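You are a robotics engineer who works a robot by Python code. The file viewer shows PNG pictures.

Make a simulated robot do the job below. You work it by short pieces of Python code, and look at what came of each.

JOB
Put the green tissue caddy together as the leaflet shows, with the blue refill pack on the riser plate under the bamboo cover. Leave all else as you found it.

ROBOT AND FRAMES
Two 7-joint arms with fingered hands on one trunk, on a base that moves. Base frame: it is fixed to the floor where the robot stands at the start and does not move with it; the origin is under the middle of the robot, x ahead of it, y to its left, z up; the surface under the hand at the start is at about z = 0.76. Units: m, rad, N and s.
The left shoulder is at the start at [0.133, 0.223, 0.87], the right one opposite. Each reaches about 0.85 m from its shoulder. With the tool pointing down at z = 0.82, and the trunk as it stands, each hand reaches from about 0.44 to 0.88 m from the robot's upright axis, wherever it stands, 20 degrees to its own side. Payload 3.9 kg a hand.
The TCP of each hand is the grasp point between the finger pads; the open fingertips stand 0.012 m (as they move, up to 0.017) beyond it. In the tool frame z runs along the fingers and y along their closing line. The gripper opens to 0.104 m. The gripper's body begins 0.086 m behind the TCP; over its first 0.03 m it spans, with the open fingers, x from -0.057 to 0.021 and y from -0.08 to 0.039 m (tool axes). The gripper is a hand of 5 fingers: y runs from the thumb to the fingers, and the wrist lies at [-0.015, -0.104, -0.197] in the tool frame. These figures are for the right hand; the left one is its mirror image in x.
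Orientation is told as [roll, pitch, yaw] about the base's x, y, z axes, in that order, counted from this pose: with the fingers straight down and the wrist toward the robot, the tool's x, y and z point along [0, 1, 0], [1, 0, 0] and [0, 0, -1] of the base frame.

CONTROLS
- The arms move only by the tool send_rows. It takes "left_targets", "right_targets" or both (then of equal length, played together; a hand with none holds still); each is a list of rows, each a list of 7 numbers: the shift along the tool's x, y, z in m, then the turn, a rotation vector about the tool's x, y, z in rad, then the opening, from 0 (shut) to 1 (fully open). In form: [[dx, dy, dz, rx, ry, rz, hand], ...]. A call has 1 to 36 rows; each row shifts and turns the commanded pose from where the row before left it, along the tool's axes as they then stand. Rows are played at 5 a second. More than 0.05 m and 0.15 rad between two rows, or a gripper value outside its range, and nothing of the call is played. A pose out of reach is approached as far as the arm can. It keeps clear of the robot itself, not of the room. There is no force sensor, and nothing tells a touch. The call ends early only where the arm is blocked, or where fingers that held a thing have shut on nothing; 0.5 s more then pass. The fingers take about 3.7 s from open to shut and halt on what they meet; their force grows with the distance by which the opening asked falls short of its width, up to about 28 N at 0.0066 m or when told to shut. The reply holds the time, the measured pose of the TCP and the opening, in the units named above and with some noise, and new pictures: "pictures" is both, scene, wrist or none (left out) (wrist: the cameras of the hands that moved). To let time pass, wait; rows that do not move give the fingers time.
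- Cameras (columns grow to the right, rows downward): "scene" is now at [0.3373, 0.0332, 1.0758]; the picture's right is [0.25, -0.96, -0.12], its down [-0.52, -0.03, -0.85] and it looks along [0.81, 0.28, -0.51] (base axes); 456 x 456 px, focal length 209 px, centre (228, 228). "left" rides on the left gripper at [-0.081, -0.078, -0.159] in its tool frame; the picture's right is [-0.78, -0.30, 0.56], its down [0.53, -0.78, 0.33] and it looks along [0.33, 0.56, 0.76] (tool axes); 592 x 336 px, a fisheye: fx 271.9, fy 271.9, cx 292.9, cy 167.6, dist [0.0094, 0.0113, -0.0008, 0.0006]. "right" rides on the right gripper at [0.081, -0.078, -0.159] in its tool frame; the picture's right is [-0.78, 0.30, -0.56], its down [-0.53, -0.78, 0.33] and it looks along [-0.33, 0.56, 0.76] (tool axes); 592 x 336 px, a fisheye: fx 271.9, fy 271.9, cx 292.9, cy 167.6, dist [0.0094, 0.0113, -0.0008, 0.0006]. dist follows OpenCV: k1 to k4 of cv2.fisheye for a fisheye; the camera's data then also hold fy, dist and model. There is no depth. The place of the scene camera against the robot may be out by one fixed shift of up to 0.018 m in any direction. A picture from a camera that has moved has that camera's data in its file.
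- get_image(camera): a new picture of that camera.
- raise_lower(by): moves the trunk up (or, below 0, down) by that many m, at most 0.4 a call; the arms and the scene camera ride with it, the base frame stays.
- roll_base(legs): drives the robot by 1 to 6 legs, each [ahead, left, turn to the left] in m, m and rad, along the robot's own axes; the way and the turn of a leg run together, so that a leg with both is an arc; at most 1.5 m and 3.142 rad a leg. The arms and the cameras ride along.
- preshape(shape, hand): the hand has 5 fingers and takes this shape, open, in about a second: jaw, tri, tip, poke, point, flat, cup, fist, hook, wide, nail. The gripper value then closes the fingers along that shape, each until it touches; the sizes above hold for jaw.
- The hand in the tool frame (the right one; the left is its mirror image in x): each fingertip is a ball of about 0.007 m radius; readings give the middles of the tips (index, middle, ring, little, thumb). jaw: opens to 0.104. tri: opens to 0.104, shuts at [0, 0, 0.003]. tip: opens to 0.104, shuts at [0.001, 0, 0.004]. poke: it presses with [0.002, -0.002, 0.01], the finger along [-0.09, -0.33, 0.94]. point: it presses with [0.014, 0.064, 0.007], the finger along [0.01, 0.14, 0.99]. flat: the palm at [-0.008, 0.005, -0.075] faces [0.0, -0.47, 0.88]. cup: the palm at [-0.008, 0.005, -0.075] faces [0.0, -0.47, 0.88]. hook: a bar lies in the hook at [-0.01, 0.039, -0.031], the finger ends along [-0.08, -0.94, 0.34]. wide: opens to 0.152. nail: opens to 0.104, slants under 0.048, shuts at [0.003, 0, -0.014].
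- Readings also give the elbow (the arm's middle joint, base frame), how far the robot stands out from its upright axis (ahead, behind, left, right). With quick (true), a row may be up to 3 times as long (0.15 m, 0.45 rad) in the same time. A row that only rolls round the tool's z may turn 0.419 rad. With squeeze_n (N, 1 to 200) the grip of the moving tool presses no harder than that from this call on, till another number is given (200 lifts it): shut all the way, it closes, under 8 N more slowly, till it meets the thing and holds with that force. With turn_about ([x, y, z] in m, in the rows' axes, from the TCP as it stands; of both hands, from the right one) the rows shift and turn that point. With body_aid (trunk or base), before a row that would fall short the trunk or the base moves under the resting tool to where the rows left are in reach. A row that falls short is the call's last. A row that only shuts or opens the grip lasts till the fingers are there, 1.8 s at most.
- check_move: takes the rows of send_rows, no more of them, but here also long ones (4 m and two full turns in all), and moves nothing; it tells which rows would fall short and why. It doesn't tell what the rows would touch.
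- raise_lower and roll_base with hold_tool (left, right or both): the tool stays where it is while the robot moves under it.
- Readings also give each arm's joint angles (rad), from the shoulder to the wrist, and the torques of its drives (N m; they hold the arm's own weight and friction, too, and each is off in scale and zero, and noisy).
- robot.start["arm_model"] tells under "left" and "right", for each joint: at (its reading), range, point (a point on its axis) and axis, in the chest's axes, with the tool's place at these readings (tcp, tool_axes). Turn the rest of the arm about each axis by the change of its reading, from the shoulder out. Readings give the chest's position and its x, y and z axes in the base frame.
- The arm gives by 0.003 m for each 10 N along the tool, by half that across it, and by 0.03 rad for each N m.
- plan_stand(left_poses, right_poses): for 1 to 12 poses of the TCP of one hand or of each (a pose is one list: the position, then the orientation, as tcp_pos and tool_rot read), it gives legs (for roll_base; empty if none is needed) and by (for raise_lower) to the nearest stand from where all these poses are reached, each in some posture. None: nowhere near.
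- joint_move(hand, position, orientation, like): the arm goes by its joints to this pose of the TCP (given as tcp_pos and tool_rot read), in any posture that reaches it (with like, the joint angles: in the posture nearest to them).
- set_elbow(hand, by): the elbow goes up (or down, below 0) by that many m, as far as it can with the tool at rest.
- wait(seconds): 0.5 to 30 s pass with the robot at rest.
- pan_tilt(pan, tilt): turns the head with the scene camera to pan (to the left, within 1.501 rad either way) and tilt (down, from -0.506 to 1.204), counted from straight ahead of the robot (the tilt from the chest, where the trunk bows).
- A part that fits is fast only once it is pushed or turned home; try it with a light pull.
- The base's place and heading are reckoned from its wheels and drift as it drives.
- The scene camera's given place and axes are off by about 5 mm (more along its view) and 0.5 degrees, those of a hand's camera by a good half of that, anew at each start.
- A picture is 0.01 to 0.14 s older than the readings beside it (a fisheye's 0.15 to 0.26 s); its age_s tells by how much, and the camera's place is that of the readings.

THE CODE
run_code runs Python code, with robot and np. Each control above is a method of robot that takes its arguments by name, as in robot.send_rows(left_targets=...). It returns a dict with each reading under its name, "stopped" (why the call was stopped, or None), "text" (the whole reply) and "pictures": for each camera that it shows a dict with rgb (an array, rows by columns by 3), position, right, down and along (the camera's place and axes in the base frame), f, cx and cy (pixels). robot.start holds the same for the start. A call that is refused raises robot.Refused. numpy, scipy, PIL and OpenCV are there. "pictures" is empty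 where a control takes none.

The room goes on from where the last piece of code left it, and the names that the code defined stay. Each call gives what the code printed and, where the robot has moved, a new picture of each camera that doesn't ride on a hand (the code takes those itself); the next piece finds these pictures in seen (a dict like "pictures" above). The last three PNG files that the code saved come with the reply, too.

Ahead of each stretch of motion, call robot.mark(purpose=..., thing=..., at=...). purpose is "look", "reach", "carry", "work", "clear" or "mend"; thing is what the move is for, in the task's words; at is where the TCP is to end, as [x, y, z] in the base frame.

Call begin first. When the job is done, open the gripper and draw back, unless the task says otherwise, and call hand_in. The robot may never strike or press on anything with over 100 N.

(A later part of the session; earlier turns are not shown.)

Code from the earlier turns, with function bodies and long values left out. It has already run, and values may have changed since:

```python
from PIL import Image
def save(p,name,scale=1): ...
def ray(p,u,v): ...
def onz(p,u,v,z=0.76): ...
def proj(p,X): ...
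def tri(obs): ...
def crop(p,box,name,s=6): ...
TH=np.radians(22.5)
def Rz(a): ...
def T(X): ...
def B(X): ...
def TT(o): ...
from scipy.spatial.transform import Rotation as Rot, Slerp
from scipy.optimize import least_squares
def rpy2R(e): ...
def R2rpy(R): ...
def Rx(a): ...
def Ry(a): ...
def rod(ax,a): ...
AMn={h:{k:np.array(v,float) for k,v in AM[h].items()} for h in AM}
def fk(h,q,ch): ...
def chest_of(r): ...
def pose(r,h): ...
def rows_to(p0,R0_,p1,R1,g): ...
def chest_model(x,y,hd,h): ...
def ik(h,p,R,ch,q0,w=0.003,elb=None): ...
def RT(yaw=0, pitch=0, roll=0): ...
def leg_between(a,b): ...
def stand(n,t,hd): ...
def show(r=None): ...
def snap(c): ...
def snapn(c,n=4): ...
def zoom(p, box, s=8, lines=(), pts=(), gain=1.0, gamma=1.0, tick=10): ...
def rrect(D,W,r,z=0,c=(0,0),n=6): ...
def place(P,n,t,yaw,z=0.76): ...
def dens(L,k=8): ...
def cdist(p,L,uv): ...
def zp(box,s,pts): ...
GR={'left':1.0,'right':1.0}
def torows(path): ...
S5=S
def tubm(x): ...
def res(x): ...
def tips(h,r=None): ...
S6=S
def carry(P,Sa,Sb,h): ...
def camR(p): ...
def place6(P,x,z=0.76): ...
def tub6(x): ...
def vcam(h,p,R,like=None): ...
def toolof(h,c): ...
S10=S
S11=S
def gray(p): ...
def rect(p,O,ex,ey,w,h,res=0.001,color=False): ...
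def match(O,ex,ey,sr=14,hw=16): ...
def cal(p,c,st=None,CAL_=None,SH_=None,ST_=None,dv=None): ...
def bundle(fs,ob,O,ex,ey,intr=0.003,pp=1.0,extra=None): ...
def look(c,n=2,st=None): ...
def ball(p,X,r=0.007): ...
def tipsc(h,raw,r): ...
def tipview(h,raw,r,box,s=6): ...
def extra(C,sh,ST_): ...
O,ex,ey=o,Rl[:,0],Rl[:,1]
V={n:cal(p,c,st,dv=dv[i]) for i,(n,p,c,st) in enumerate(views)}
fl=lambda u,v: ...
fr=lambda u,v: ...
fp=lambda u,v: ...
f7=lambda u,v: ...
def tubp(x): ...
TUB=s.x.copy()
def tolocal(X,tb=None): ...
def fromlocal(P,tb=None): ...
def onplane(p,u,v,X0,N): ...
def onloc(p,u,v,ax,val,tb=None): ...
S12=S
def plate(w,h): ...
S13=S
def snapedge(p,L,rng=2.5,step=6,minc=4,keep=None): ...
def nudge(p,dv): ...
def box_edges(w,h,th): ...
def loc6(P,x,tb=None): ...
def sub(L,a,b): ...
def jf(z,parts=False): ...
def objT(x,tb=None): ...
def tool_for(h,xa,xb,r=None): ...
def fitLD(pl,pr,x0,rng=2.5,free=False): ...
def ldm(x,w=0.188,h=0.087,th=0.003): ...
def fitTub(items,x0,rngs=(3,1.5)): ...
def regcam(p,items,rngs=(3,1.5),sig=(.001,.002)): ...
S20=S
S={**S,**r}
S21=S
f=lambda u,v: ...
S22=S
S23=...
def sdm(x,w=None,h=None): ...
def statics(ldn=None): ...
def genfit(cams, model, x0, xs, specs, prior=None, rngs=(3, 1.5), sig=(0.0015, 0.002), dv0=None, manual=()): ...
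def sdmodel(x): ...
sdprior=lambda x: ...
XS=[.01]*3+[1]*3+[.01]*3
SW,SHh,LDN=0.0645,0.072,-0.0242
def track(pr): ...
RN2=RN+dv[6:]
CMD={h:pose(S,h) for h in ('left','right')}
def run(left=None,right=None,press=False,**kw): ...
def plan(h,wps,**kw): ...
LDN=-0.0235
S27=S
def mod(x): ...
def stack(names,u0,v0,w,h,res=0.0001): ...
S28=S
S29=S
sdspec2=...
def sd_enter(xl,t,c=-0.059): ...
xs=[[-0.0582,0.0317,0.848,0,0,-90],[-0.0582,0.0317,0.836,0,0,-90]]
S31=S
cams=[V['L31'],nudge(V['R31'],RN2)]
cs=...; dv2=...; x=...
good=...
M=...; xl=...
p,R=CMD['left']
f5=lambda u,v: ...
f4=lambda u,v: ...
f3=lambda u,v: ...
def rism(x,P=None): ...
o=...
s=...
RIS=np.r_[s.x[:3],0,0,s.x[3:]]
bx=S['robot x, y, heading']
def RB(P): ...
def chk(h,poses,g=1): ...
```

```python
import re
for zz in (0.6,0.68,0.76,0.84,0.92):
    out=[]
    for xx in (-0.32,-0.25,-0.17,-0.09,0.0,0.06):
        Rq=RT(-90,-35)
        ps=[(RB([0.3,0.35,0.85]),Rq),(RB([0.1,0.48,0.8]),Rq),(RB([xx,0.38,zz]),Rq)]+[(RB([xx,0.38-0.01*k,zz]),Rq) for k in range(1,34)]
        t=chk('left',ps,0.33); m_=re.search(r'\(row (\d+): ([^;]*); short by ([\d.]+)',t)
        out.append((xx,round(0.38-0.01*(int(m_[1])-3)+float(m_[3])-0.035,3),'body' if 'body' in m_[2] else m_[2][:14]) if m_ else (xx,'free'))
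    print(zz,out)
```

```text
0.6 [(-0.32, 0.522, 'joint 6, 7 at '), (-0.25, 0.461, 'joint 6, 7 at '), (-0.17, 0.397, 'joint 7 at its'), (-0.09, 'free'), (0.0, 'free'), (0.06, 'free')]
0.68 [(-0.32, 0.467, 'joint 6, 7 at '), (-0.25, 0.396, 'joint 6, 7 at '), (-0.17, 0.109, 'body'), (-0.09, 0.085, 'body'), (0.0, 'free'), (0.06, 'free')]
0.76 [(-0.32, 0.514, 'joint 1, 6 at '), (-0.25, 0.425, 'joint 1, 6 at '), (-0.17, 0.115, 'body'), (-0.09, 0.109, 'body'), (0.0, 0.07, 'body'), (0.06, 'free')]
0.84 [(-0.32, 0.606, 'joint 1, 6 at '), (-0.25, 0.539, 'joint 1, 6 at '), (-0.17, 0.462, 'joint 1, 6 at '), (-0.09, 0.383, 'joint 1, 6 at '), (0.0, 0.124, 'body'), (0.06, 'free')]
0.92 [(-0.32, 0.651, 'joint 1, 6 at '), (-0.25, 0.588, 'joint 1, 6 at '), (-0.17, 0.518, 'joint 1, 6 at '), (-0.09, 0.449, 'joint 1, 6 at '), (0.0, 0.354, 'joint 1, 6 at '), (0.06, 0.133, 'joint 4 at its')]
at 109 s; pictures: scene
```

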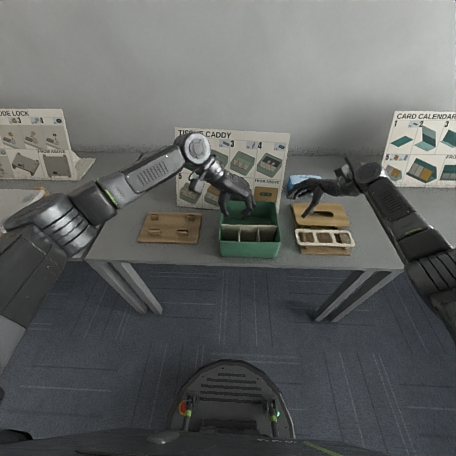

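```python
ez=np.cross(ex,ey)
def dleaf(P):
    q=(np.atleast_2d(P)-O)@np.array([ex,ey,ez]).T
    c=np.stack([np.clip(q[:,0],0,0.425),np.clip(q[:,1],0,0.305),0*q[:,2]],1); return np.linalg.norm(q-c,axis=1)
def armclear(pts): return dleaf(np.vstack([np.linspace(pts[1],pts[3],15),np.linspace(pts[3],pts[5],15)])).min()
def Rris(h,lean=5,yaw=-4.2,pit=0):
    sg=-1 if h=='left' else 1
    return Rot.from_rotvec(Rz(TH+np.radians(yaw))@[0,-1,0]*np.radians(lean)).as_matrix()@RT(sg*90+yaw,pit)
gp=B([0.9694,0.0547,0.776])
for h,sg in (('left',-1),('right',1)):
    R=Rris(h); print(h,'wrist',T(gp+R@[-sg*0.015,-0.104,-0.197]))
    for n0 in (0.19,0.21):
      for hd in (75,88):
        for t0 in ((0.1,0.15) if h=='left' else (-0.08,0.0)):
          for hh in (0.311,0.25):
            b=B([n0,t0,0]);ch=chest_model(b[0],b[1],TH+np.radians(sg*hd),hh)
            o_=[]
            for elb in (None,1.3):
                q,e,pts=ik(h,gp,R,ch,np.array([1.0,1.5,-1.0,0.8,0.5,-0.9,0.5]),elb=elb,w=0.002)
                o_.append((round(e,4),round(armclear(pts),3),T(pts[3]).round(2).tolist()))
            print(n0,hd,t0,hh,'d',round(np.linalg.norm(pts[5]-pts[1]),3),o_,q.round(2))
```

```text
left wrist [0.9748 0.1586 0.9736]
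0.19 75 0.1 0.311 d 0.606 [(np.float64(0.0001), np.float64(0.009), [0.69, 0.23, 1.04]), (np.float64(0.0005), np.float64(0.056), [0.72, 0.22, 1.13])] [-0.22  1.4  -0.46  0.7   2.84 -0.92 -1.83]
0.19 75 0.1 0.25 d 0.579 [(np.float64(0.0001), np.float64(0.005), [0.69, 0.25, 1.0]), (np.float64(0.0007), np.float64(0.052), [0.72, 0.24, 1.12])] [ 1.57  1.74 -2.17  0.94  2.84 -0.9  -1.77]
0.19 75 0.15 0.311 d 0.606 [(np.float64(0.0001), np.float64(0.006), [0.69, 0.25, 1.04]), (np.float64(0.0007), np.float64(0.057), [0.73, 0.24, 1.13])] [ 0.29  1.4  -0.98  0.69  2.84 -0.87 -1.76]
0.19 75 0.15 0.25 d 0.577 [(np.float64(0.0003), np.float64(0.055), [0.73, 0.26, 1.12]), (np.float64(0.0008), np.float64(0.055), [0.73, 0.26, 1.12])] [ 1.42  1.66 -2.02  0.96  2.84 -0.84 -1.7 ]
0.19 88 0.1 0.311 d 0.606 [(np.float64(0.0001), np.float64(0.006), [0.68, 0.18, 1.02]), (np.float64(0.0011), np.float64(0.042), [0.71, 0.21, 1.11])] [ 2.14  2.04 -2.55  0.7   2.54 -1.01 -1.8 ]
0.19 88 0.1 0.25 d 0.588 [(np.float64(0.0001), np.float64(0.005), [0.67, 0.2, 0.98]), (np.float64(0.0007), np.float64(0.045), [0.71, 0.2, 1.12])] [ 1.69  2.03 -2.28  0.87  2.84 -1.   -1.85]
0.19 88 0.15 0.311 d 0.602 [(np.float64(0.0001), np.float64(0.005), [0.68, 0.21, 1.02]), (np.float64(0.0012), np.float64(0.036), [0.71, 0.24, 1.1])] [ 2.27  2.02 -2.55  0.74  2.36 -0.98 -1.67]
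0.19 88 0.15 0.25 d 0.582 [(np.float64(0.0001), np.float64(0.007), [0.68, 0.24, 0.99]), (np.float64(0.0007), np.float64(0.05), [0.72, 0.23, 1.12])] [ 1.66  1.96 -2.25  0.92  2.84 -0.92 -1.77]
0.21 75 0.1 0.311 d 0.565 [(np.float64(0.0217), np.float64(0.082), [0.74, 0.26, 1.17]), (np.float64(0.0217), np.float64(0.082), [0.74, 0.26, 1.17])] [ 1.8   1.72 -2.55  1.05  2.84 -0.71 -1.78]
0.21 75 0.1 0.25 d 0.56 [(np.float64(0.0001), np.float64(0.007), [0.7, 0.27, 1.0]), (np.float64(0.0006), np.float64(0.063), [0.74, 0.25, 1.14])] [ 1.42  1.8  -2.04  1.09  2.84 -0.82 -1.76]
0.21 75 0.15 0.311 d 0.588 [(np.float64(0.0001), np.float64(0.001), [0.7, 0.27, 1.02]), (np.float64(0.0005), np.float64(0.071), [0.75, 0.26, 1.14])] [-0.08  1.45 -0.63  0.87  2.84 -0.77 -1.74]
0.21 75 0.15 0.25 d 0.559 [(np.float64(0.0001), np.float64(0.023), [0.71, 0.3, 1.01]), (np.float64(0.0006), np.float64(0.067), [0.75, 0.27, 1.14])] [ 1.23  1.71 -1.85  1.1   2.84 -0.76 -1.68]
0.21 88 0.1 0.311 d 0.588 [(np.float64(0.0001), np.float64(0.003), [0.68, 0.21, 1.01]), (np.float64(0.001), np.float64(0.065), [0.73, 0.22, 1.14])] [ 1.89  2.02 -2.55  0.88  2.79 -0.88 -1.86]
0.21 88 0.1 0.25 d 0.569 [(np.float64(0.0001), np.float64(0.008), [0.68, 0.22, 0.98]), (np.float64(0.0006), np.float64(0.057), [0.72, 0.22, 1.13])] [ 1.6   2.09 -2.22  1.02  2.84 -0.92 -1.84]
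0.21 88 0.15 0.311 d 0.583 [(np.float64(0.0001), np.float64(0.001), [0.69, 0.24, 1.01]), (np.float64(0.0012), np.float64(0.061), [0.73, 0.26, 1.13])] [ 2.    1.99 -2.55  0.91  2.64 -0.83 -1.72]
0.21 88 0.15 0.25 d 0.563 [(np.float64(0.0001), np.float64(0.009), [0.69, 0.26, 0.99]), (np.float64(0.0006), np.float64(0.062), [0.73, 0.25, 1.13])] [ 1.56  2.01 -2.18  1.07  2.84 -0.84 -1.76]
right wrist [ 0.9596 -0.0489  0.9736]
0.19 75 -0.08 0.311 d 0.596 [(np.float64(0.0001), np.float64(0.008), [0.7, -0.18, 1.05]), (np.float64(0.0006), np.float64(0.077), [0.73, -0.16, 1.14])] [ 0.58  1.41 -1.29  0.8   2.84 -0.68 -1.57]
0.19 75 -0.08 0.25 d 0.566 [(np.float64(0.0002), np.float64(0.073), [0.73, -0.18, 1.13]), (np.float64(0.0005), np.float64(0.077), [0.73, -0.18, 1.13])] [ 0.67  1.64 -1.29  1.05  2.84 -0.66 -1.51]
0.19 75 0.0 0.311 d 0.567 [(np.float64(0.0245), np.float64(0.09), [0.72, -0.15, 1.17]), (np.float64(0.0245), np.float64(0.09), [0.72, -0.15, 1.17])] [ 1.8   1.7  -2.55  1.04  2.84 -0.62 -1.64]
0.19 75 0.0 0.25 d 0.565 [(np.float64(0.0001), np.float64(0.004), [0.68, -0.16, 1.01]), (np.float64(0.0006), np.float64(0.069), [0.72, -0.14, 1.13])] [ 1.4   1.77 -2.02  1.05  2.84 -0.74 -1.63]
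0.19 88 -0.08 0.311 d 0.589 [(np.float64(0.0001), np.float64(0.1), [0.74, -0.08, 1.18]), (np.float64(0.0005), np.float64(0.1), [0.74, -0.08, 1.18])] [ 0.3   1.59 -1.67  0.86  0.71  0.76  1.04]
0.19 88 -0.08 0.25 d 0.567 [(np.float64(0.0001), np.float64(0.006), [0.68, -0.17, 0.99]), (np.float64(0.0006), np.float64(0.071), [0.72, -0.15, 1.13])] [ 1.54  1.93 -2.16  1.04  2.84 -0.72 -1.59]
0.19 88 0.0 0.311 d 0.592 [(np.float64(0.0001), np.float64(0.005), [0.66, -0.1, 1.01]), (np.float64(0.001), np.float64(0.066), [0.71, -0.12, 1.13])] [ 1.95  2.01 -2.55  0.84  2.73 -0.81 -1.72]
0.19 88 0.0 0.25 d 0.573 [(np.float64(0.0001), np.float64(0.001), [0.66, -0.12, 0.98]), (np.float64(0.0006), np.float64(0.06), [0.71, -0.11, 1.13])] [ 1.61  2.06 -2.22  0.99  2.84 -0.84 -1.71]
0.21 75 -0.08 0.311 d 0.578 [(np.float64(0.0001), np.float64(0.005), [0.7, -0.2, 1.02]), (np.float64(0.0005), np.float64(0.094), [0.75, -0.18, 1.15])] [ 0.43  1.48 -1.16  0.96  2.84 -0.58 -1.55]
0.21 75 -0.08 0.25 d 0.546 [(np.float64(0.0002), np.float64(0.078), [0.75, -0.2, 1.12]), (np.float64(0.0005), np.float64(0.092), [0.75, -0.19, 1.15])] [ 0.75  1.69 -1.39  1.18  2.84 -0.58 -1.49]
0.21 75 0.0 0.311 d 0.56 [(np.float64(0.0138), np.float64(0.097), [0.74, -0.16, 1.17]), (np.float64(0.0138), np.float64(0.097), [0.74, -0.16, 1.17])] [ 1.79  1.72 -2.55  1.09  2.84 -0.59 -1.65]
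0.21 75 0.0 0.25 d 0.546 [(np.float64(0.0001), np.float64(0.008), [0.69, -0.19, 1.01]), (np.float64(0.0006), np.float64(0.082), [0.73, -0.16, 1.15])] [ 1.3   1.82 -1.94  1.18  2.84 -0.67 -1.62]
0.21 88 -0.08 0.311 d 0.569 [(np.float64(0.0001), np.float64(0.005), [0.69, -0.17, 1.02]), (np.float64(0.0023), np.float64(0.094), [0.74, -0.16, 1.16])] [ 1.82  1.88 -2.55  1.02  2.84 -0.6  -1.62]
0.21 88 -0.08 0.25 d 0.547 [(np.float64(0.0001), np.float64(0.002), [0.69, -0.19, 1.0]), (np.float64(0.0005), np.float64(0.084), [0.74, -0.17, 1.14])] [ 1.46  1.98 -2.1   1.17  2.84 -0.64 -1.58]
0.21 88 0.0 0.311 d 0.574 [(np.float64(0.0001), np.float64(0.113), [0.76, -0.01, 1.2]), (np.float64(0.0006), np.float64(0.084), [0.73, -0.13, 1.15])] [ 1.78  2.03 -2.49  0.99  2.84 -0.72 -1.75]
0.21 88 0.0 0.25 d 0.554 [(np.float64(0.0001), np.float64(0.004), [0.67, -0.14, 0.98]), (np.float64(0.0005), np.float64(0.072), [0.72, -0.13, 1.14])] [ 1.54  2.11 -2.18  1.13  2.84 -0.76 -1.7 ]
at 109 s; pictures: none, as the robot has not moved
```

```python
def jac(h,q,ch):
    p,R,_=fk(h,q,ch);J=np.zeros((6,7))
    for i in range(7):
        d=np.array(q,float);d[i]+=1e-5;p2,R2,_=fk(h,d,ch);M=R2@R.T
        J[:,i]=np.r_[p2-p,(M[2,1]-M[1,2])/2,(M[0,2]-M[2,0])/2,(M[1,0]-M[0,1])/2]/1e-5
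    return J
def follow(h,q,ch,p1,R1,N=25):
    q=np.array(q,float);p0,R0_,_=fk(h,q,ch);rv=Rot.from_matrix(R1@R0_.T).as_rotvec()
    for k in range(1,N+3):
        a=min(k/N,1);p,R,_=fk(h,q,ch)
        e=np.r_[p0+(p1-p0)*a-p,Rot.from_matrix(Rot.from_rotvec(rv*a).as_matrix()@R0_@R.T).as_rotvec()]
        q=q+np.linalg.pinv(jac(h,q,ch))@e
    return q
for h,a,b in [('left',S10,S11),('left',S12,S13),('left',S20,S21),('left',S22,S23),('left',S27,S28),('left',S28,S29),('left',S5,S6),('right',S10,S11)]:
    ch=chest_of(b); p1,R1,_=fk(h,b[h+'_joint angles'],ch); q=follow(h,a[h+'_joint angles'],ch,p1,R1)
    print(h,(np.array(b[h+'_joint angles'])-q).round(2),'elbow dz',round(fk(h,b[h+'_joint angles'],ch)[2][3][2]-fk(h,q,ch)[2][3][2],3))
def ikq(h,p,R,ch,q0,j,val):
    m=AMn[h];lo=m['range'][:,0]+0.02;hi=m['range'][:,1]-0.02;q0=np.clip(q0,lo+1e-3,hi-1e-3)
    def res(q):
        pp,RR,_=fk(h,q,ch); return np.r_[pp-p,0.3*Rot.from_matrix(RR@R.T).as_rotvec(),0.1*(q[j]-val),0.0005*(q-q0)]
    s=least_squares(res,q0,bounds=(lo,hi),max_nfev=80); return s.x,np.linalg.norm(s.fun[:6]),fk(h,s.x,ch)[2]
for n0,hd in [(0.21,75),(0.22,65)]:
  for t0 in (-0.08,-0.15,-0.22):
    b=B([n0,t0,0]);ch=chest_model(b[0],b[1],TH+np.radians(hd),0.311)
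    for q5 in (2.0,2.3,2.6):
        q,e,pts=ikq('right',gp,Rris('right'),ch,np.array([0.7,1.3,-1.2,0.9,q5,-0.6,-1.3]),4,q5)
        print(n0,hd,t0,q.round(2),round(e,4),'clear',round(armclear(pts),3),T(pts[3]).round(2))
```

```text
left [-0.01 -0.    0.02  0.   -0.01 -0.01 -0.01] elbow dz -0.002
left [ 0.03  0.01 -0.04 -0.    0.03  0.02  0.03] elbow dz 0.009
left [-0.01 -0.    0.01  0.   -0.   -0.   -0.  ] elbow dz -0.001
left [-0.03 -0.01  0.06  0.   -0.05 -0.03  0.  ] elbow dz -0.008
left [-0. -0.  0.  0. -0. -0. -0.] elbow dz -0.0
left [-0.03 -0.01  0.05  0.   -0.04 -0.03  0.  ] elbow dz -0.007
left [-0. -0.  0.  0.  0. -0. -0.] elbow dz -0.0
right [ 0.03  0.05 -0.15  0.    0.14  0.06  0.01] elbow dz 0.009
0.21 75 -0.08 [-0.24  1.22  0.07  0.95  2.   -0.79 -1.2 ] 0.0 clear 0.042 [ 0.73 -0.21  1.08]
0.21 75 -0.08 [-0.21  1.34 -0.18  0.95  2.3  -0.68 -1.3 ] 0.0 clear 0.066 [ 0.74 -0.2   1.11]
0.21 75 -0.08 [-0.03  1.43 -0.57  0.95  2.6  -0.62 -1.43] 0.0 clear 0.084 [ 0.75 -0.19  1.14]
0.21 75 -0.15 [ 0.27  1.22 -0.45  0.85  2.   -0.75 -1.13] 0.0 clear 0.048 [ 0.74 -0.22  1.08]
0.21 75 -0.15 [ 0.47  1.3  -0.88  0.85  2.3  -0.66 -1.22] 0.0 clear 0.068 [ 0.75 -0.22  1.11]
0.21 75 -0.15 [ 0.8   1.34 -1.4   0.85  2.6  -0.6  -1.34] 0.0 clear 0.084 [ 0.75 -0.2   1.13]
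0.21 75 -0.22 [ 0.72  1.1  -0.86  0.63  2.   -0.76 -1.12] 0.0 clear 0.045 [ 0.73 -0.22  1.08]
0.21 75 -0.22 [ 0.88  1.14 -1.25  0.63  2.3  -0.69 -1.19] 0.0 clear 0.059 [ 0.74 -0.22  1.1 ]
0.21 75 -0.22 [ 1.05  1.15 -1.63  0.63  2.6  -0.64 -1.28] 0.0 clear 0.071 [ 0.74 -0.21  1.11]
0.22 65 -0.08 [ 0.49  1.2  -0.7   0.91  2.   -0.76 -1.15] 0.0 clear 0.046 [ 0.73 -0.22  1.08]
0.22 65 -0.08 [ 0.74  1.26 -1.17  0.91  2.3  -0.67 -1.25] 0.0 clear 0.068 [ 0.74 -0.21  1.11]
0.22 65 -0.08 [ 1.05  1.27 -1.66  0.91  2.6  -0.6  -1.38] 0.0 clear 0.085 [ 0.75 -0.2   1.13]
0.22 65 -0.15 [ 0.82  1.07 -1.02  0.75  2.   -0.75 -1.11] 0.0 clear 0.048 [ 0.74 -0.23  1.08]
0.22 65 -0.15 [ 1.    1.1  -1.42  0.75  2.3  -0.67 -1.19] 0.0 clear 0.065 [ 0.74 -0.22  1.1 ]
0.22 65 -0.15 [ 1.18  1.1  -1.79  0.75  2.6  -0.61 -1.3 ] 0.0 clear 0.079 [ 0.75 -0.21  1.12]
0.22 65 -0.22 [ 1.03  0.82 -1.13  0.4   2.   -0.81 -1.19] 0.0 clear 0.036 [ 0.72 -0.21  1.08]
0.22 65 -0.22 [ 1.11  0.84 -1.46  0.4   2.3  -0.76 -1.23] 0.0 clear 0.045 [ 0.73 -0.21  1.09]
0.22 65 -0.22 [ 1.18  0.84 -1.77  0.4   2.6  -0.73 -1.29] 0.0 clear 0.052 [ 0.73 -0.2   1.1 ]
at 109 s; pictures: none, as the robot has not moved
```

```python
STR=stand(0.215,-0.10,70)
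def move_frame(a,b):
    # rigid map for things riding on the base going from stand a to stand b
    Rm=Rz(b[2]-a[2]); return Rm,np.array([b[0],b[1],0])-Rm@[a[0],a[1],0]
Rm,tm=move_frame(S['robot x, y, heading'],STR); c0=chest_of(S); chR=(Rm@c0[0]+tm,Rm@c0[1])
Rg=Rris('right'); hi=B([0.90,0.055,1.10]); 
qg,e,pts=ikq('right',gp,Rg,chR,np.array([0.7,1.3,-1.2,0.9,2.5,-0.6,-1.3]),4,2.5); print('grasp',qg.round(2),armclear(pts))
q=qg
for P in [gp+[0,0,.06],B([0.95,0.055,0.92]),B([0.925,0.055,1.01]),hi]:
    q=follow('right',q,chR,P,Rg); pts=fk('right',q,chR)[2]; print(T(P),q.round(2),round(armclear(pts),3),T(pts[3]).round(2))
qhi=q; hi0=Rm.T@(hi-tm); Rhi0=Rm.T@Rg; print('hi in present frame',T(hi0),np.degrees(R2rpy(Rz(-TH)@Rhi0)))
q=np.array(S['right_joint angles'])
for P,R in [(B([0.50,-0.28,1.0]),RT(20,0,20)),(hi0,Rhi0)]:
    q=follow('right',q,c0,P,R); print('fwd',q.round(2),T(fk('right',q,c0)[2][3]).round(2))
q=follow('right',q,chR,gp,Rg); print('fwd grasp',q.round(2),armclear(fk('right',q,chR)[2]))
q0=np.array(S['right_joint angles'])
for a in np.linspace(0,1,9):
    p,R,pts=fk('right',q0+(qhi-q0)*a,c0); print(round(a,2),T(p).round(3),np.degrees(R2rpy(Rz(-TH)@R)).round(0),round(dleaf(p+R@[0,0.06,0])[0],3))
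```

```text
grasp [ 0.78  1.34 -1.33  0.92  2.5  -0.6  -1.32] 0.08287517103130587
[0.9694 0.0547 0.836 ] [ 0.9   1.46 -1.35  1.08  2.33 -0.65 -1.13] 0.116 [ 0.75 -0.23  1.16]
[0.95  0.055 0.92 ] [ 1.01  1.61 -1.27  1.31  2.08 -0.76 -0.85] 0.156 [ 0.74 -0.27  1.2 ]
[0.925 0.055 1.01 ] [ 1.1   1.7  -1.11  1.47  1.92 -0.95 -0.63] 0.193 [ 0.73 -0.29  1.21]
[0.9   0.055 1.1  ] [ 1.19  1.71 -0.9   1.53  1.81 -1.22 -0.47] 0.216 [ 0.73 -0.29  1.22]
hi in present frame [ 0.2926 -0.5796  1.1   ] [-5.     0.    16.161]
fwd [ 1.09  0.8  -0.71  1.26  1.43 -1.27  0.01] [ 0.14 -0.44  1.09]
fwd [ 0.82  1.77 -0.64  1.53  1.92 -1.13 -0.5 ] [-0.1  -0.54  1.24]
fwd grasp [ 0.61  1.32 -1.08  0.92  2.36 -0.63 -1.26] 0.07511743891339444
0.0 [ 0.543 -0.199  0.875] [35. -0. 20.] 0.054
0.12 [ 0.539 -0.271  0.908] [29. -2. 19.] 0.107
0.25 [ 0.526 -0.336  0.941] [24. -4. 19.] 0.175
0.38 [ 0.503 -0.395  0.974] [18. -5. 18.] 0.244
0.5 [ 0.472 -0.447  1.006] [12. -5. 18.] 0.31
0.62 [ 0.434 -0.491  1.034] [ 7. -5. 18.] 0.374
0.75 [ 0.391 -0.528  1.06 ] [ 3. -4. 18.] 0.434
0.88 [ 0.344 -0.558  1.082] [-1. -2. 17.] 0.49
1.0 [ 0.293 -0.58   1.1  ] [-5.  0. 16.] 0.543
at 109 s; pictures: none, as the robot has not moved
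```

```python
def sweep(lg,pts,N=20):
    a=np.array(S['robot x, y, heading']); out=[]; cur=a.copy()
    for k in range(N):
        cur=cur+np.r_[(Rz(cur[2]+lg[2]/N/2)@[lg[0],lg[1],0])[:2],lg[2]]/N; Rm_,tm_=move_frame(a,cur); out.append((T([cur[0],cur[1],0]),np.array(pts)@Rm_.T+tm_))
    return out
def handpts(h,P=None):
    p,R=P or pose(S,h); sx=1 if h=='right' else -1
    return np.array([[sx*x,y,z] for x,y,z in [(-.058,.074,.011),(.024,.074,.011),(0,-.068,.011),(-.058,.04,-.09),(.11,-.078,-.15),(-.06,-.104,-.2)]])@R.T+p
robot.mark(purpose='reach',thing='riser plate',at=gp.tolist())
ok=run(right=plan('right',[(B([0.50,-0.28,1.0]),RT(20,0,20),1.0,0.04),(hi0,Rhi0,1.0,0.04)]))
r=robot.preshape(shape='tri',hand='right'); S={**S,**r}; GR['right']=1.0
lg=leg_between(S['robot x, y, heading'],STR); print(lg)
sw=sweep(lg,np.vstack([handpts('left'),handpts('right')]))
print('min leaflet dist',min(dleaf(P).min() for b,P in sw),'max n',max(T(P)[:,0].max() for b,P in sw),'base',[b[:2].round(2).tolist() for b,P in sw[3::4]])
```

```text
t 113.8 stopped None
left tcp(T) [0.4399 0.0093 0.9314] rpy(T) [  0.06   0.   -88.05] w 0.0338 q [1.274, 0.337, -1.222, 1.22, 1.648, -1.204, -0.789] elb [0.2281 0.322  1.1018]
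right tcp(T) [ 0.2946 -0.5805  1.0992] rpy(T) [-4.81  0.   16.46] w 0.1038 q [0.792, 1.768, -0.609, 1.522, 1.929, -1.131, -0.511] elb [-0.0964 -0.5361  1.2441]
base [-0.091   0.0087] 0.36 trunk [-0.312, 0.08] out [0.594, 0.361, 0.389, 0.665]
right meas-cmd mm [ 1.9 -0.9 -0.8] deg [0.18 0.05 0.3 ]
[0.19954637234897754, -0.28219061525079664, 1.2154295580947547]
min leaflet dist 0.07221384369690208 max n 0.9647329279339669 base [[-0.04, -0.04], [0.01, -0.08], [0.08, -0.1], [0.15, -0.11], [0.22, -0.1]]
at 115 s; pictures: scene
```

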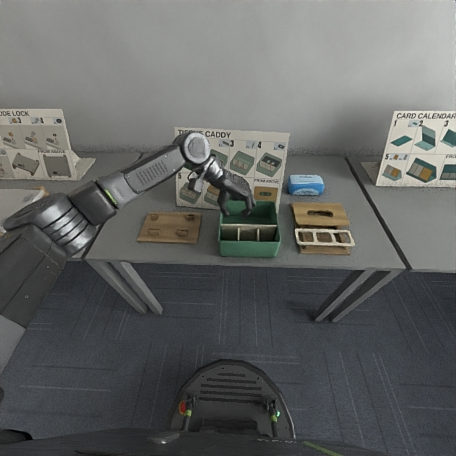

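```python
def drive(legs,**kw):
    global S
    a=S['robot x, y, heading']; r=robot.roll_base(legs=legs,**kw); S={**S,**r}
    for h in CMD: CMD[h]=pose(S,h)
    show(); return not r['stopped']
Sw=S
drive([lg])
r=robot.pan_tilt(pan=-0.95,tilt=0.75); S={**S,**r}
Rraw=snapn('right',3); Lraw=snapn('left',1); V['R34']=cal(Rraw,'right'); V['L34']=cal(Lraw,'left'); V['P34']=look('scene',1); S34=S
leaf=np.array([O,O+ex*.425,O+ex*.425+ey*.305,O+ey*.305,O])
zoom(V['R34'],(0,0,592,336),2,lines=list(rism(RIS).values())+[leaf],tick=50,gain=1.2).save('r.png')
zoom(V['P34'],(0,0,456,456),2.2,lines=[leaf,tubp(TUB)['top']],tick=50,gain=1.2).save('s.png')
zoom(V['L34'],(0,0,592,336),2,tick=50,gain=1.2).save('l.png')
```

```text
t 118.6 stopped None
left tcp(T) [0.403  0.3918 0.9321] rpy(T) [  0.06   0.06 -18.32] w 0.0338 q [1.274, 0.335, -1.222, 1.218, 1.646, -1.204, -0.789] elb [0.0349 0.3013 1.1039]
right tcp(T) [0.9031 0.0514 1.1002] rpy(T) [-4.81  0.   86.25] w 0.1021 q [0.792, 1.766, -0.607, 1.522, 1.929, -1.131, -0.511] elb [ 0.7303 -0.2991  1.2431]
base [ 0.2203 -0.1042] 69.8 trunk [-0.311, 0.081] out [0.595, 0.361, 0.389, 0.665]
at 120 s; pictures: scene, r.png, s.png, l.png
```

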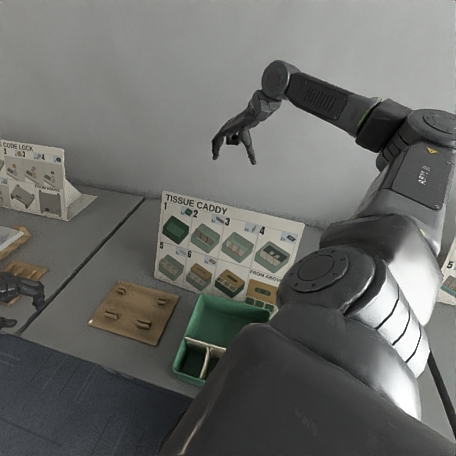

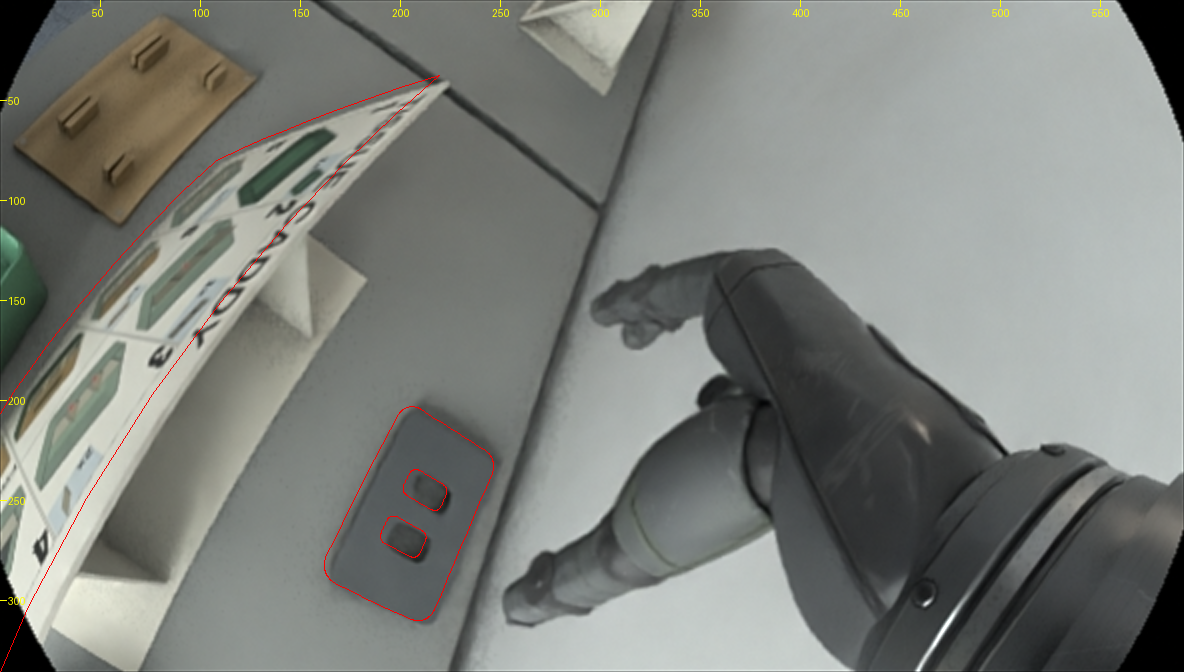

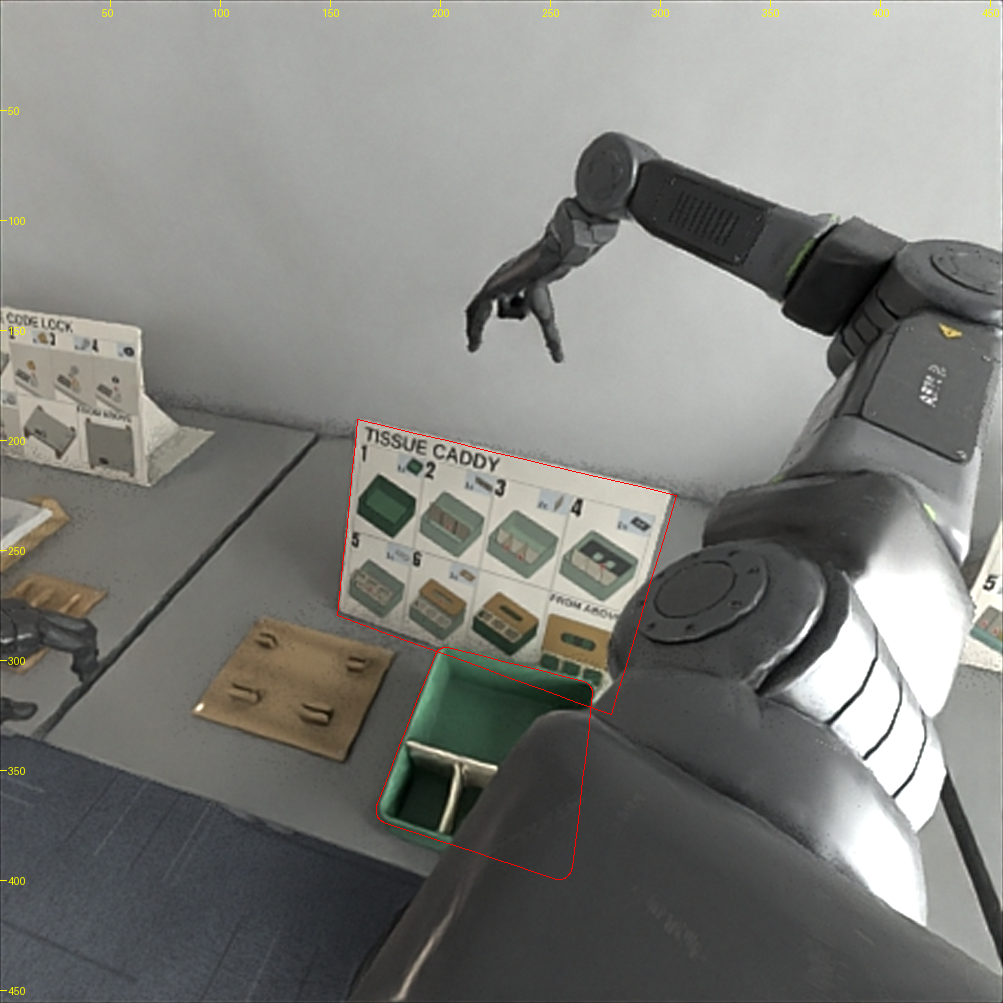

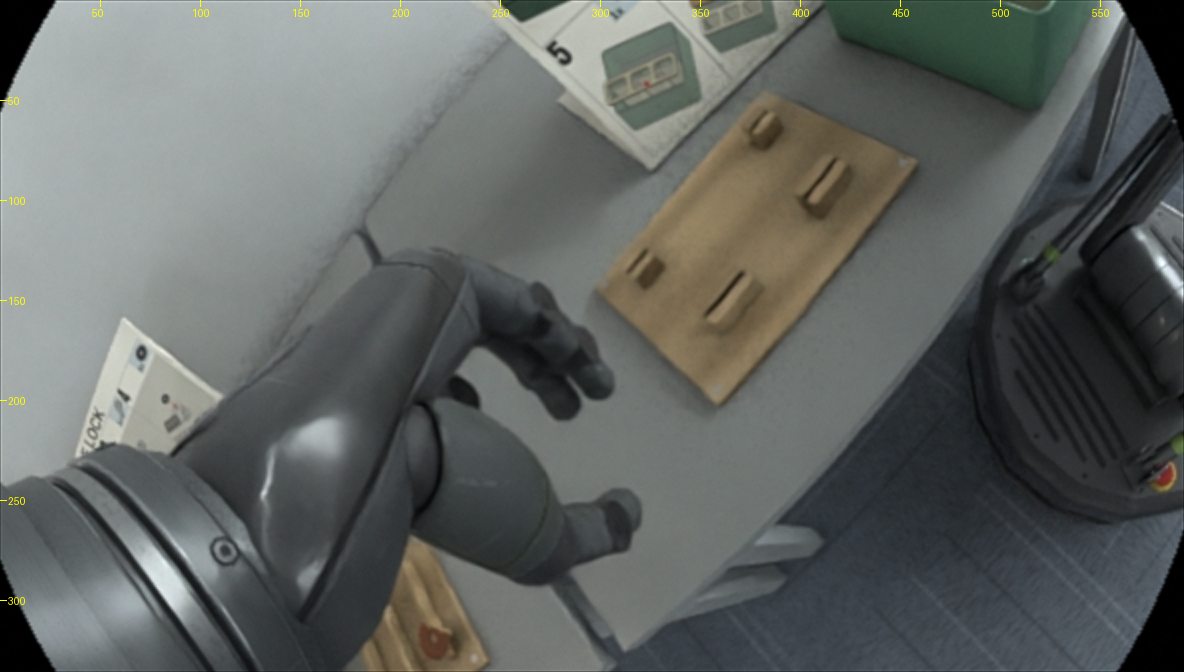

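```python
def rmodel(x): return rism(np.r_[x[:3],0,0,x[3:]])
rx0=np.r_[RIS[:3],RIS[5:]]; rx0[0]+=0.005
rs=[(0,'out',None,None,3),(0,'h1',None,None,3),(0,'h2',None,None,3)]
rx,_,_=genfit([V['R34']],rmodel,rx0,[.01]*3+[1]+[.01]*6,rs,lambda x:(x-rx0)[2:]/np.r_[.001,5,[.002]*6],sig=(1e-5,1e-5))
gp=B([rx[0],rx[1],0.776]); Rg=Rris('right',5,rx[3])
pth=plan('right',[(B([0.945,rx[1],0.98]),Rg,0.65,0.03),(gp+[0,0,0.045],Rg,0.3,0.028)])
q=np.array(S['right_joint angles']); ch=chest_of(S)
for P in pth[2::2]+[(gp,Rg,0)]: q=follow('right',q,ch,P[0],P[1],N=4)
print('predicted clearance at grasp',armclear(fk('right',q,ch)[2]),q)
run(right=pth)
print('clear',armclear(fk('right',S['right_joint angles'],chest_of(S))[2]),S['right_fingertips'])
Rraw=snapn('right',4); V['R35']=cal(Rraw,'right'); S35=S
zoom(V['R35'],(130,130,370,336),5,lines=rmodel(rx).values(),gain=1.8).save('r.png')
```

```text
[(0, 'out', 67, 0.01, 0.51), (0, 'h1', 14, 0.07, 0.46), (0, 'h2', 16, -0.07, 0.43)]
x [ 0.9751  0.0525  0.7757 -3.6584  0.1131  0.1785  0.0167  0.0252  0.0401  0.0276] dv [-0.  0.  0.  0. -0. -0.]
predicted clearance at grasp 0.07168914136037079 [ 0.5617  1.2918 -0.961   0.8998  2.2683 -0.6699 -1.2291]
t 124.3 stopped None
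left tcp(T) [0.4026 0.392  0.9322] rpy(T) [  0.06   0.06 -18.32] w 0.0338 q [1.274, 0.337, -1.22, 1.218, 1.648, -1.204, -0.789] elb [0.0407 0.2994 1.1017]
right tcp(T) [0.9764 0.0516 0.8227] rpy(T) [-4.81  0.   86.25] w 0.0288 q [0.595, 1.395, -0.963, 1.014, 2.232, -0.698, -1.131] elb [ 0.7518 -0.2313  1.1404]
base [ 0.2203 -0.1042] 69.8 trunk [-0.311, 0.081] out [0.595, 0.361, 0.389, 0.741]
right meas-cmd mm [ 1.2 -0.9  1.7] deg [ 0.01  0.19 -0.09]
clear 0.10139197371762684 [[0.009, 0.0234, 0.0047], [-0.0092, 0.0226, 0.0038], [-0.0248, -0.0069, -0.0546], [-0.0362, -0.0077, -0.0618], [0.0001, -0.0233, 0.0024]]
at 124 s; pictures: scene, r.png
```

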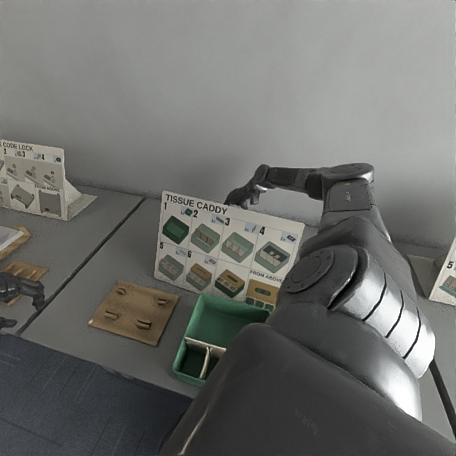

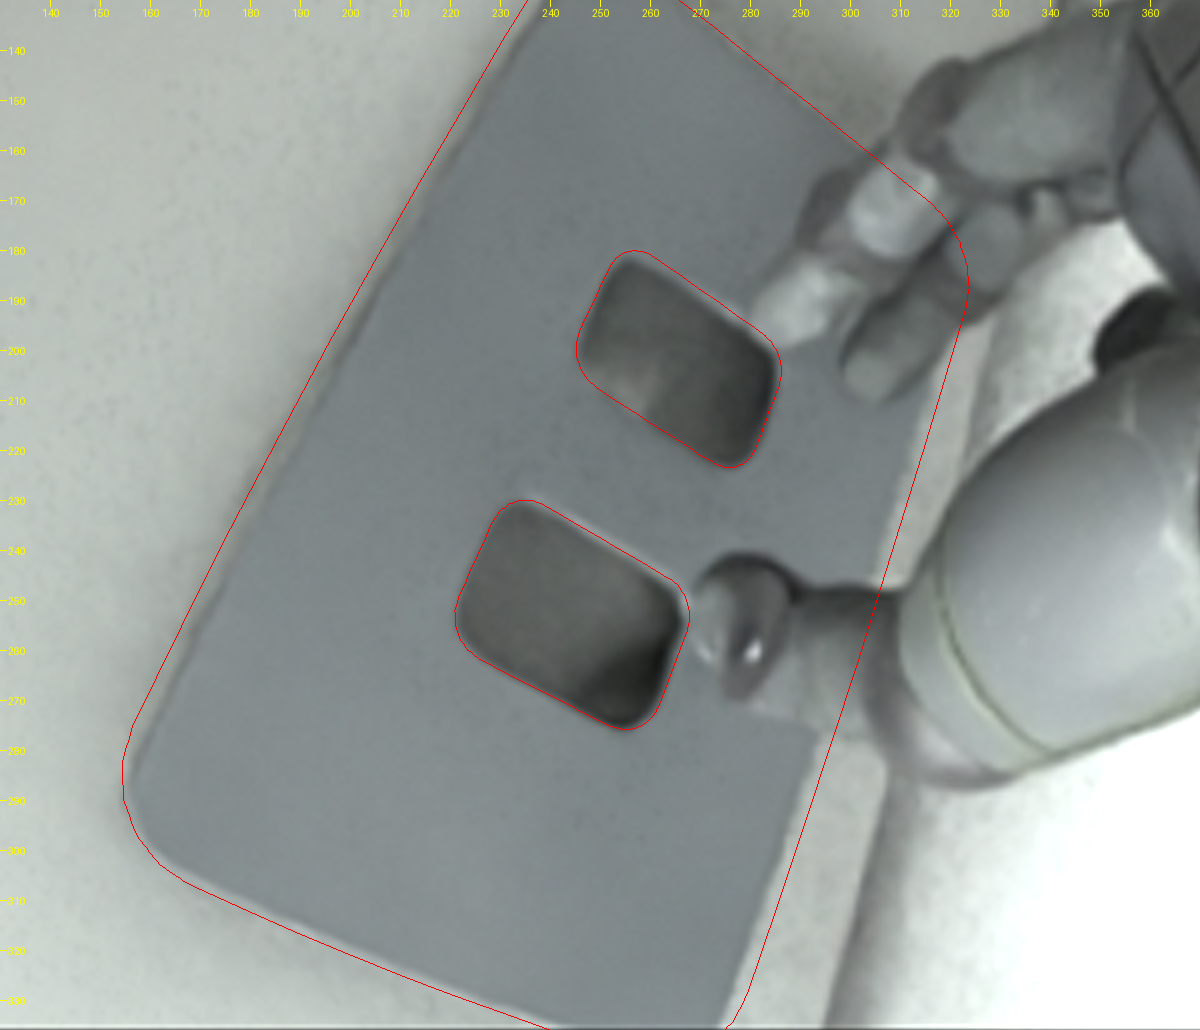

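```python
k35=lambda u,v:(u<280 and v<330) or (285<v<330)
rs=[(0,'out',None,None,3),(0,'h1',None,None,3),(0,'h2',None,None,3),(1,'out',None,k35,5),(1,'h1',None,lambda u,v:not(u>277 and v<204),3),(1,'h2',None,lambda u,v:u<263,3)]
rx,cs,_=genfit([V['R34'],V['R35']],rmodel,rx,[.01]*3+[1]+[.01]*6,rs,None,rngs=(5,2,1.5),sig=(.0005,.001))
zoom(cs[1],(130,100,370,336),4.5,lines=rmodel(rx).values(),gain=1.8).save('r.png')
p,R=toolof('right',Rraw); print(T(p),np.degrees(R2rpy(Rz(-TH)@R)))
Image.fromarray(tipview('right',Rraw,S,(255,170,330,280),8)).save('s.png')
```

```text
[(0, 'out', 65, 0.11, 0.56), (0, 'h1', 15, -0.04, 0.57), (0, 'h2', 16, -0.07, 0.49), (1, 'out', 81, 0.01, 0.53), (1, 'h1', 27, -0.19, 0.48), (1, 'h2', 29, 0.14, 0.27)]
x [ 0.9789  0.0546  0.767  -3.9369  0.1139  0.1826  0.0143  0.0259  0.041   0.0277] dv [ 0.0002  0.0003  0.      0.0007 -0.0003 -0.     -0.0002 -0.0003 -0.     -0.0005 -0.0002  0.0001]
[0.9772 0.0522 0.822 ] [-4.8798 -0.0645 86.397 ]
at 124 s; pictures: r.png, s.png
```

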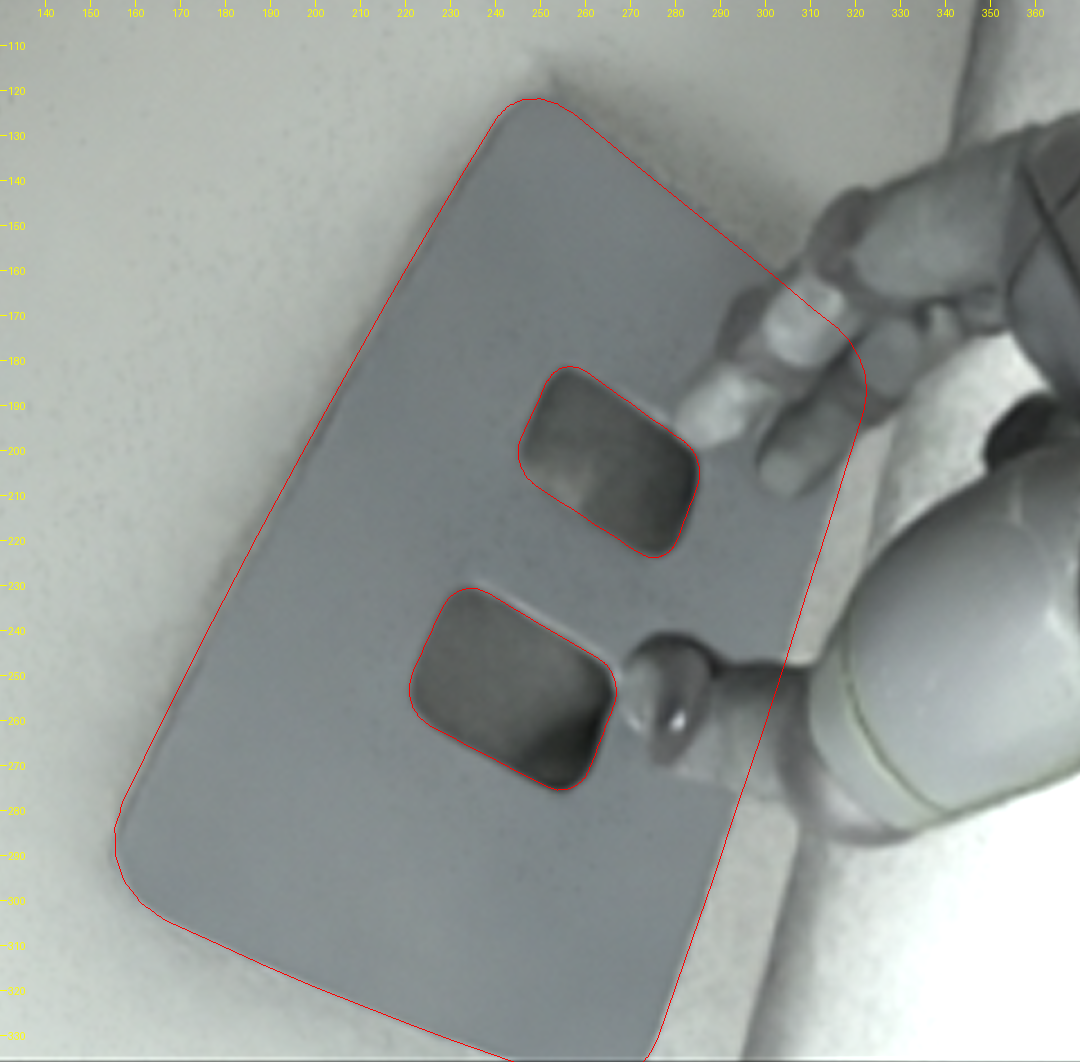

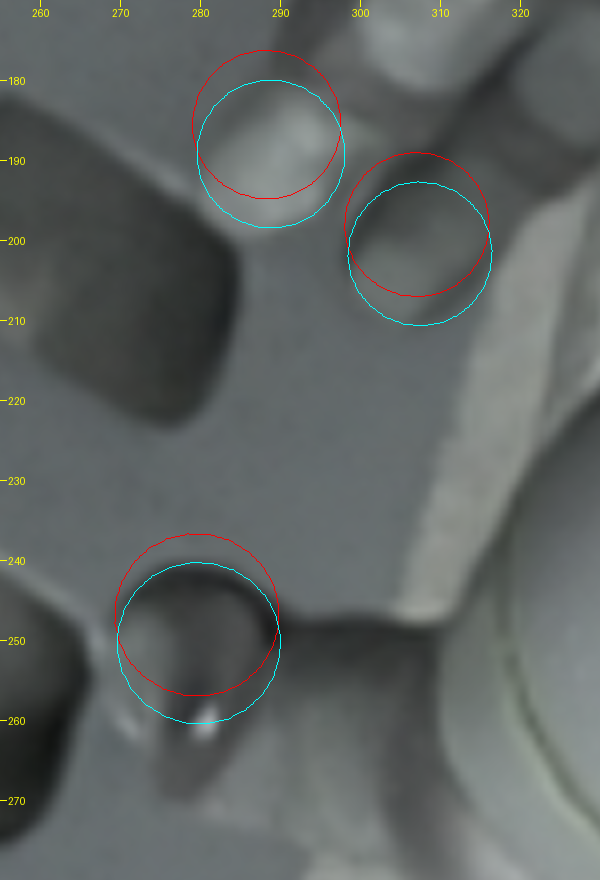

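```python
rx1=rx.copy(); rx1[2]=0.775; rx1[0]-=0.004; rx1[1]-=0.003; rx1[4:]*=0.96
rx1,cs,_=genfit([V['R35']],rmodel,rx1,[.01]*3+[1]+[.01]*6,[(0,*s_[1:]) for s_ in rs[3:]],lambda x:np.array([(x[2]-.775)/1e-5]),rngs=(4,2,1.5),sig=(1e-5,1e-5))
gp=B([rx1[0]-0.0008,rx1[1]+0.0005,0.7755]); Rg=Rris('right',5,rx1[3])
pm,Rm_=toolof('right',Rraw); off=CMD['right'][0]-pm; print(T(off))
tq=S['right_joint torques']
run(right=plan('right',[(gp+0.5*off+[0,0,0.018],Rg,0.3,0.012),(gp+0.5*off,Rg,0.3,0.006)],sm=1.5),press=True)
print(tq,S['right_joint torques'],S['right_fingertips'],'clear',armclear(fk('right',S['right_joint angles'],chest_of(S))[2]))
V['R36']=look('right',2);S36=S
zoom(V['R36'],(150,70,400,336),4.5,lines=rmodel(rx1).values(),gain=1.8).save('r.png')
```

```text
[(0, 'out', 83, 0.07, 0.54), (0, 'h1', 27, -0.18, 0.49), (0, 'h2', 29, 0.13, 0.26)]
x [ 0.9752  0.0522  0.775  -3.9955  0.1093  0.176   0.0137  0.025   0.0396  0.0266] dv [-0. -0. -0. -0. -0.  0.]
[-0.0016 -0.     -0.0004]
t 126.5 stopped None
left tcp(T) [0.4026 0.3919 0.9322] rpy(T) [  0.06   0.06 -18.32] w 0.0338 q [1.274, 0.337, -1.22, 1.218, 1.648, -1.204, -0.789] elb [0.0349 0.3006 1.1042]
right tcp(T) [0.9744 0.0526 0.7747] rpy(T) [-4.93 -0.11 86.19] w 0.0289 q [0.539, 1.293, -0.935, 0.901, 2.276, -0.672, -1.239] elb [ 0.7458 -0.2179  1.1121]
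base [ 0.2203 -0.1042] 69.8 trunk [-0.311, 0.081] out [0.595, 0.361, 0.389, 0.738]
right meas-cmd mm [ 0.8 -0.1 -0.6] deg [0.12 0.06 0.19]
[7.99, 15.65, 5.8, -0.63, 0.34, 0.3, 0.11] [6.91, 14.9, 4.87, 0.08, 0.47, 0.24, 0.09] [[0.009, 0.0234, 0.0047], [-0.0092, 0.0226, 0.0038], [-0.0248, -0.0069, -0.0546], [-0.0362, -0.0077, -0.0618], [0.0001, -0.0233, 0.0024]] clear 0.07138873190259803
at 127 s; pictures: scene, r.png
```

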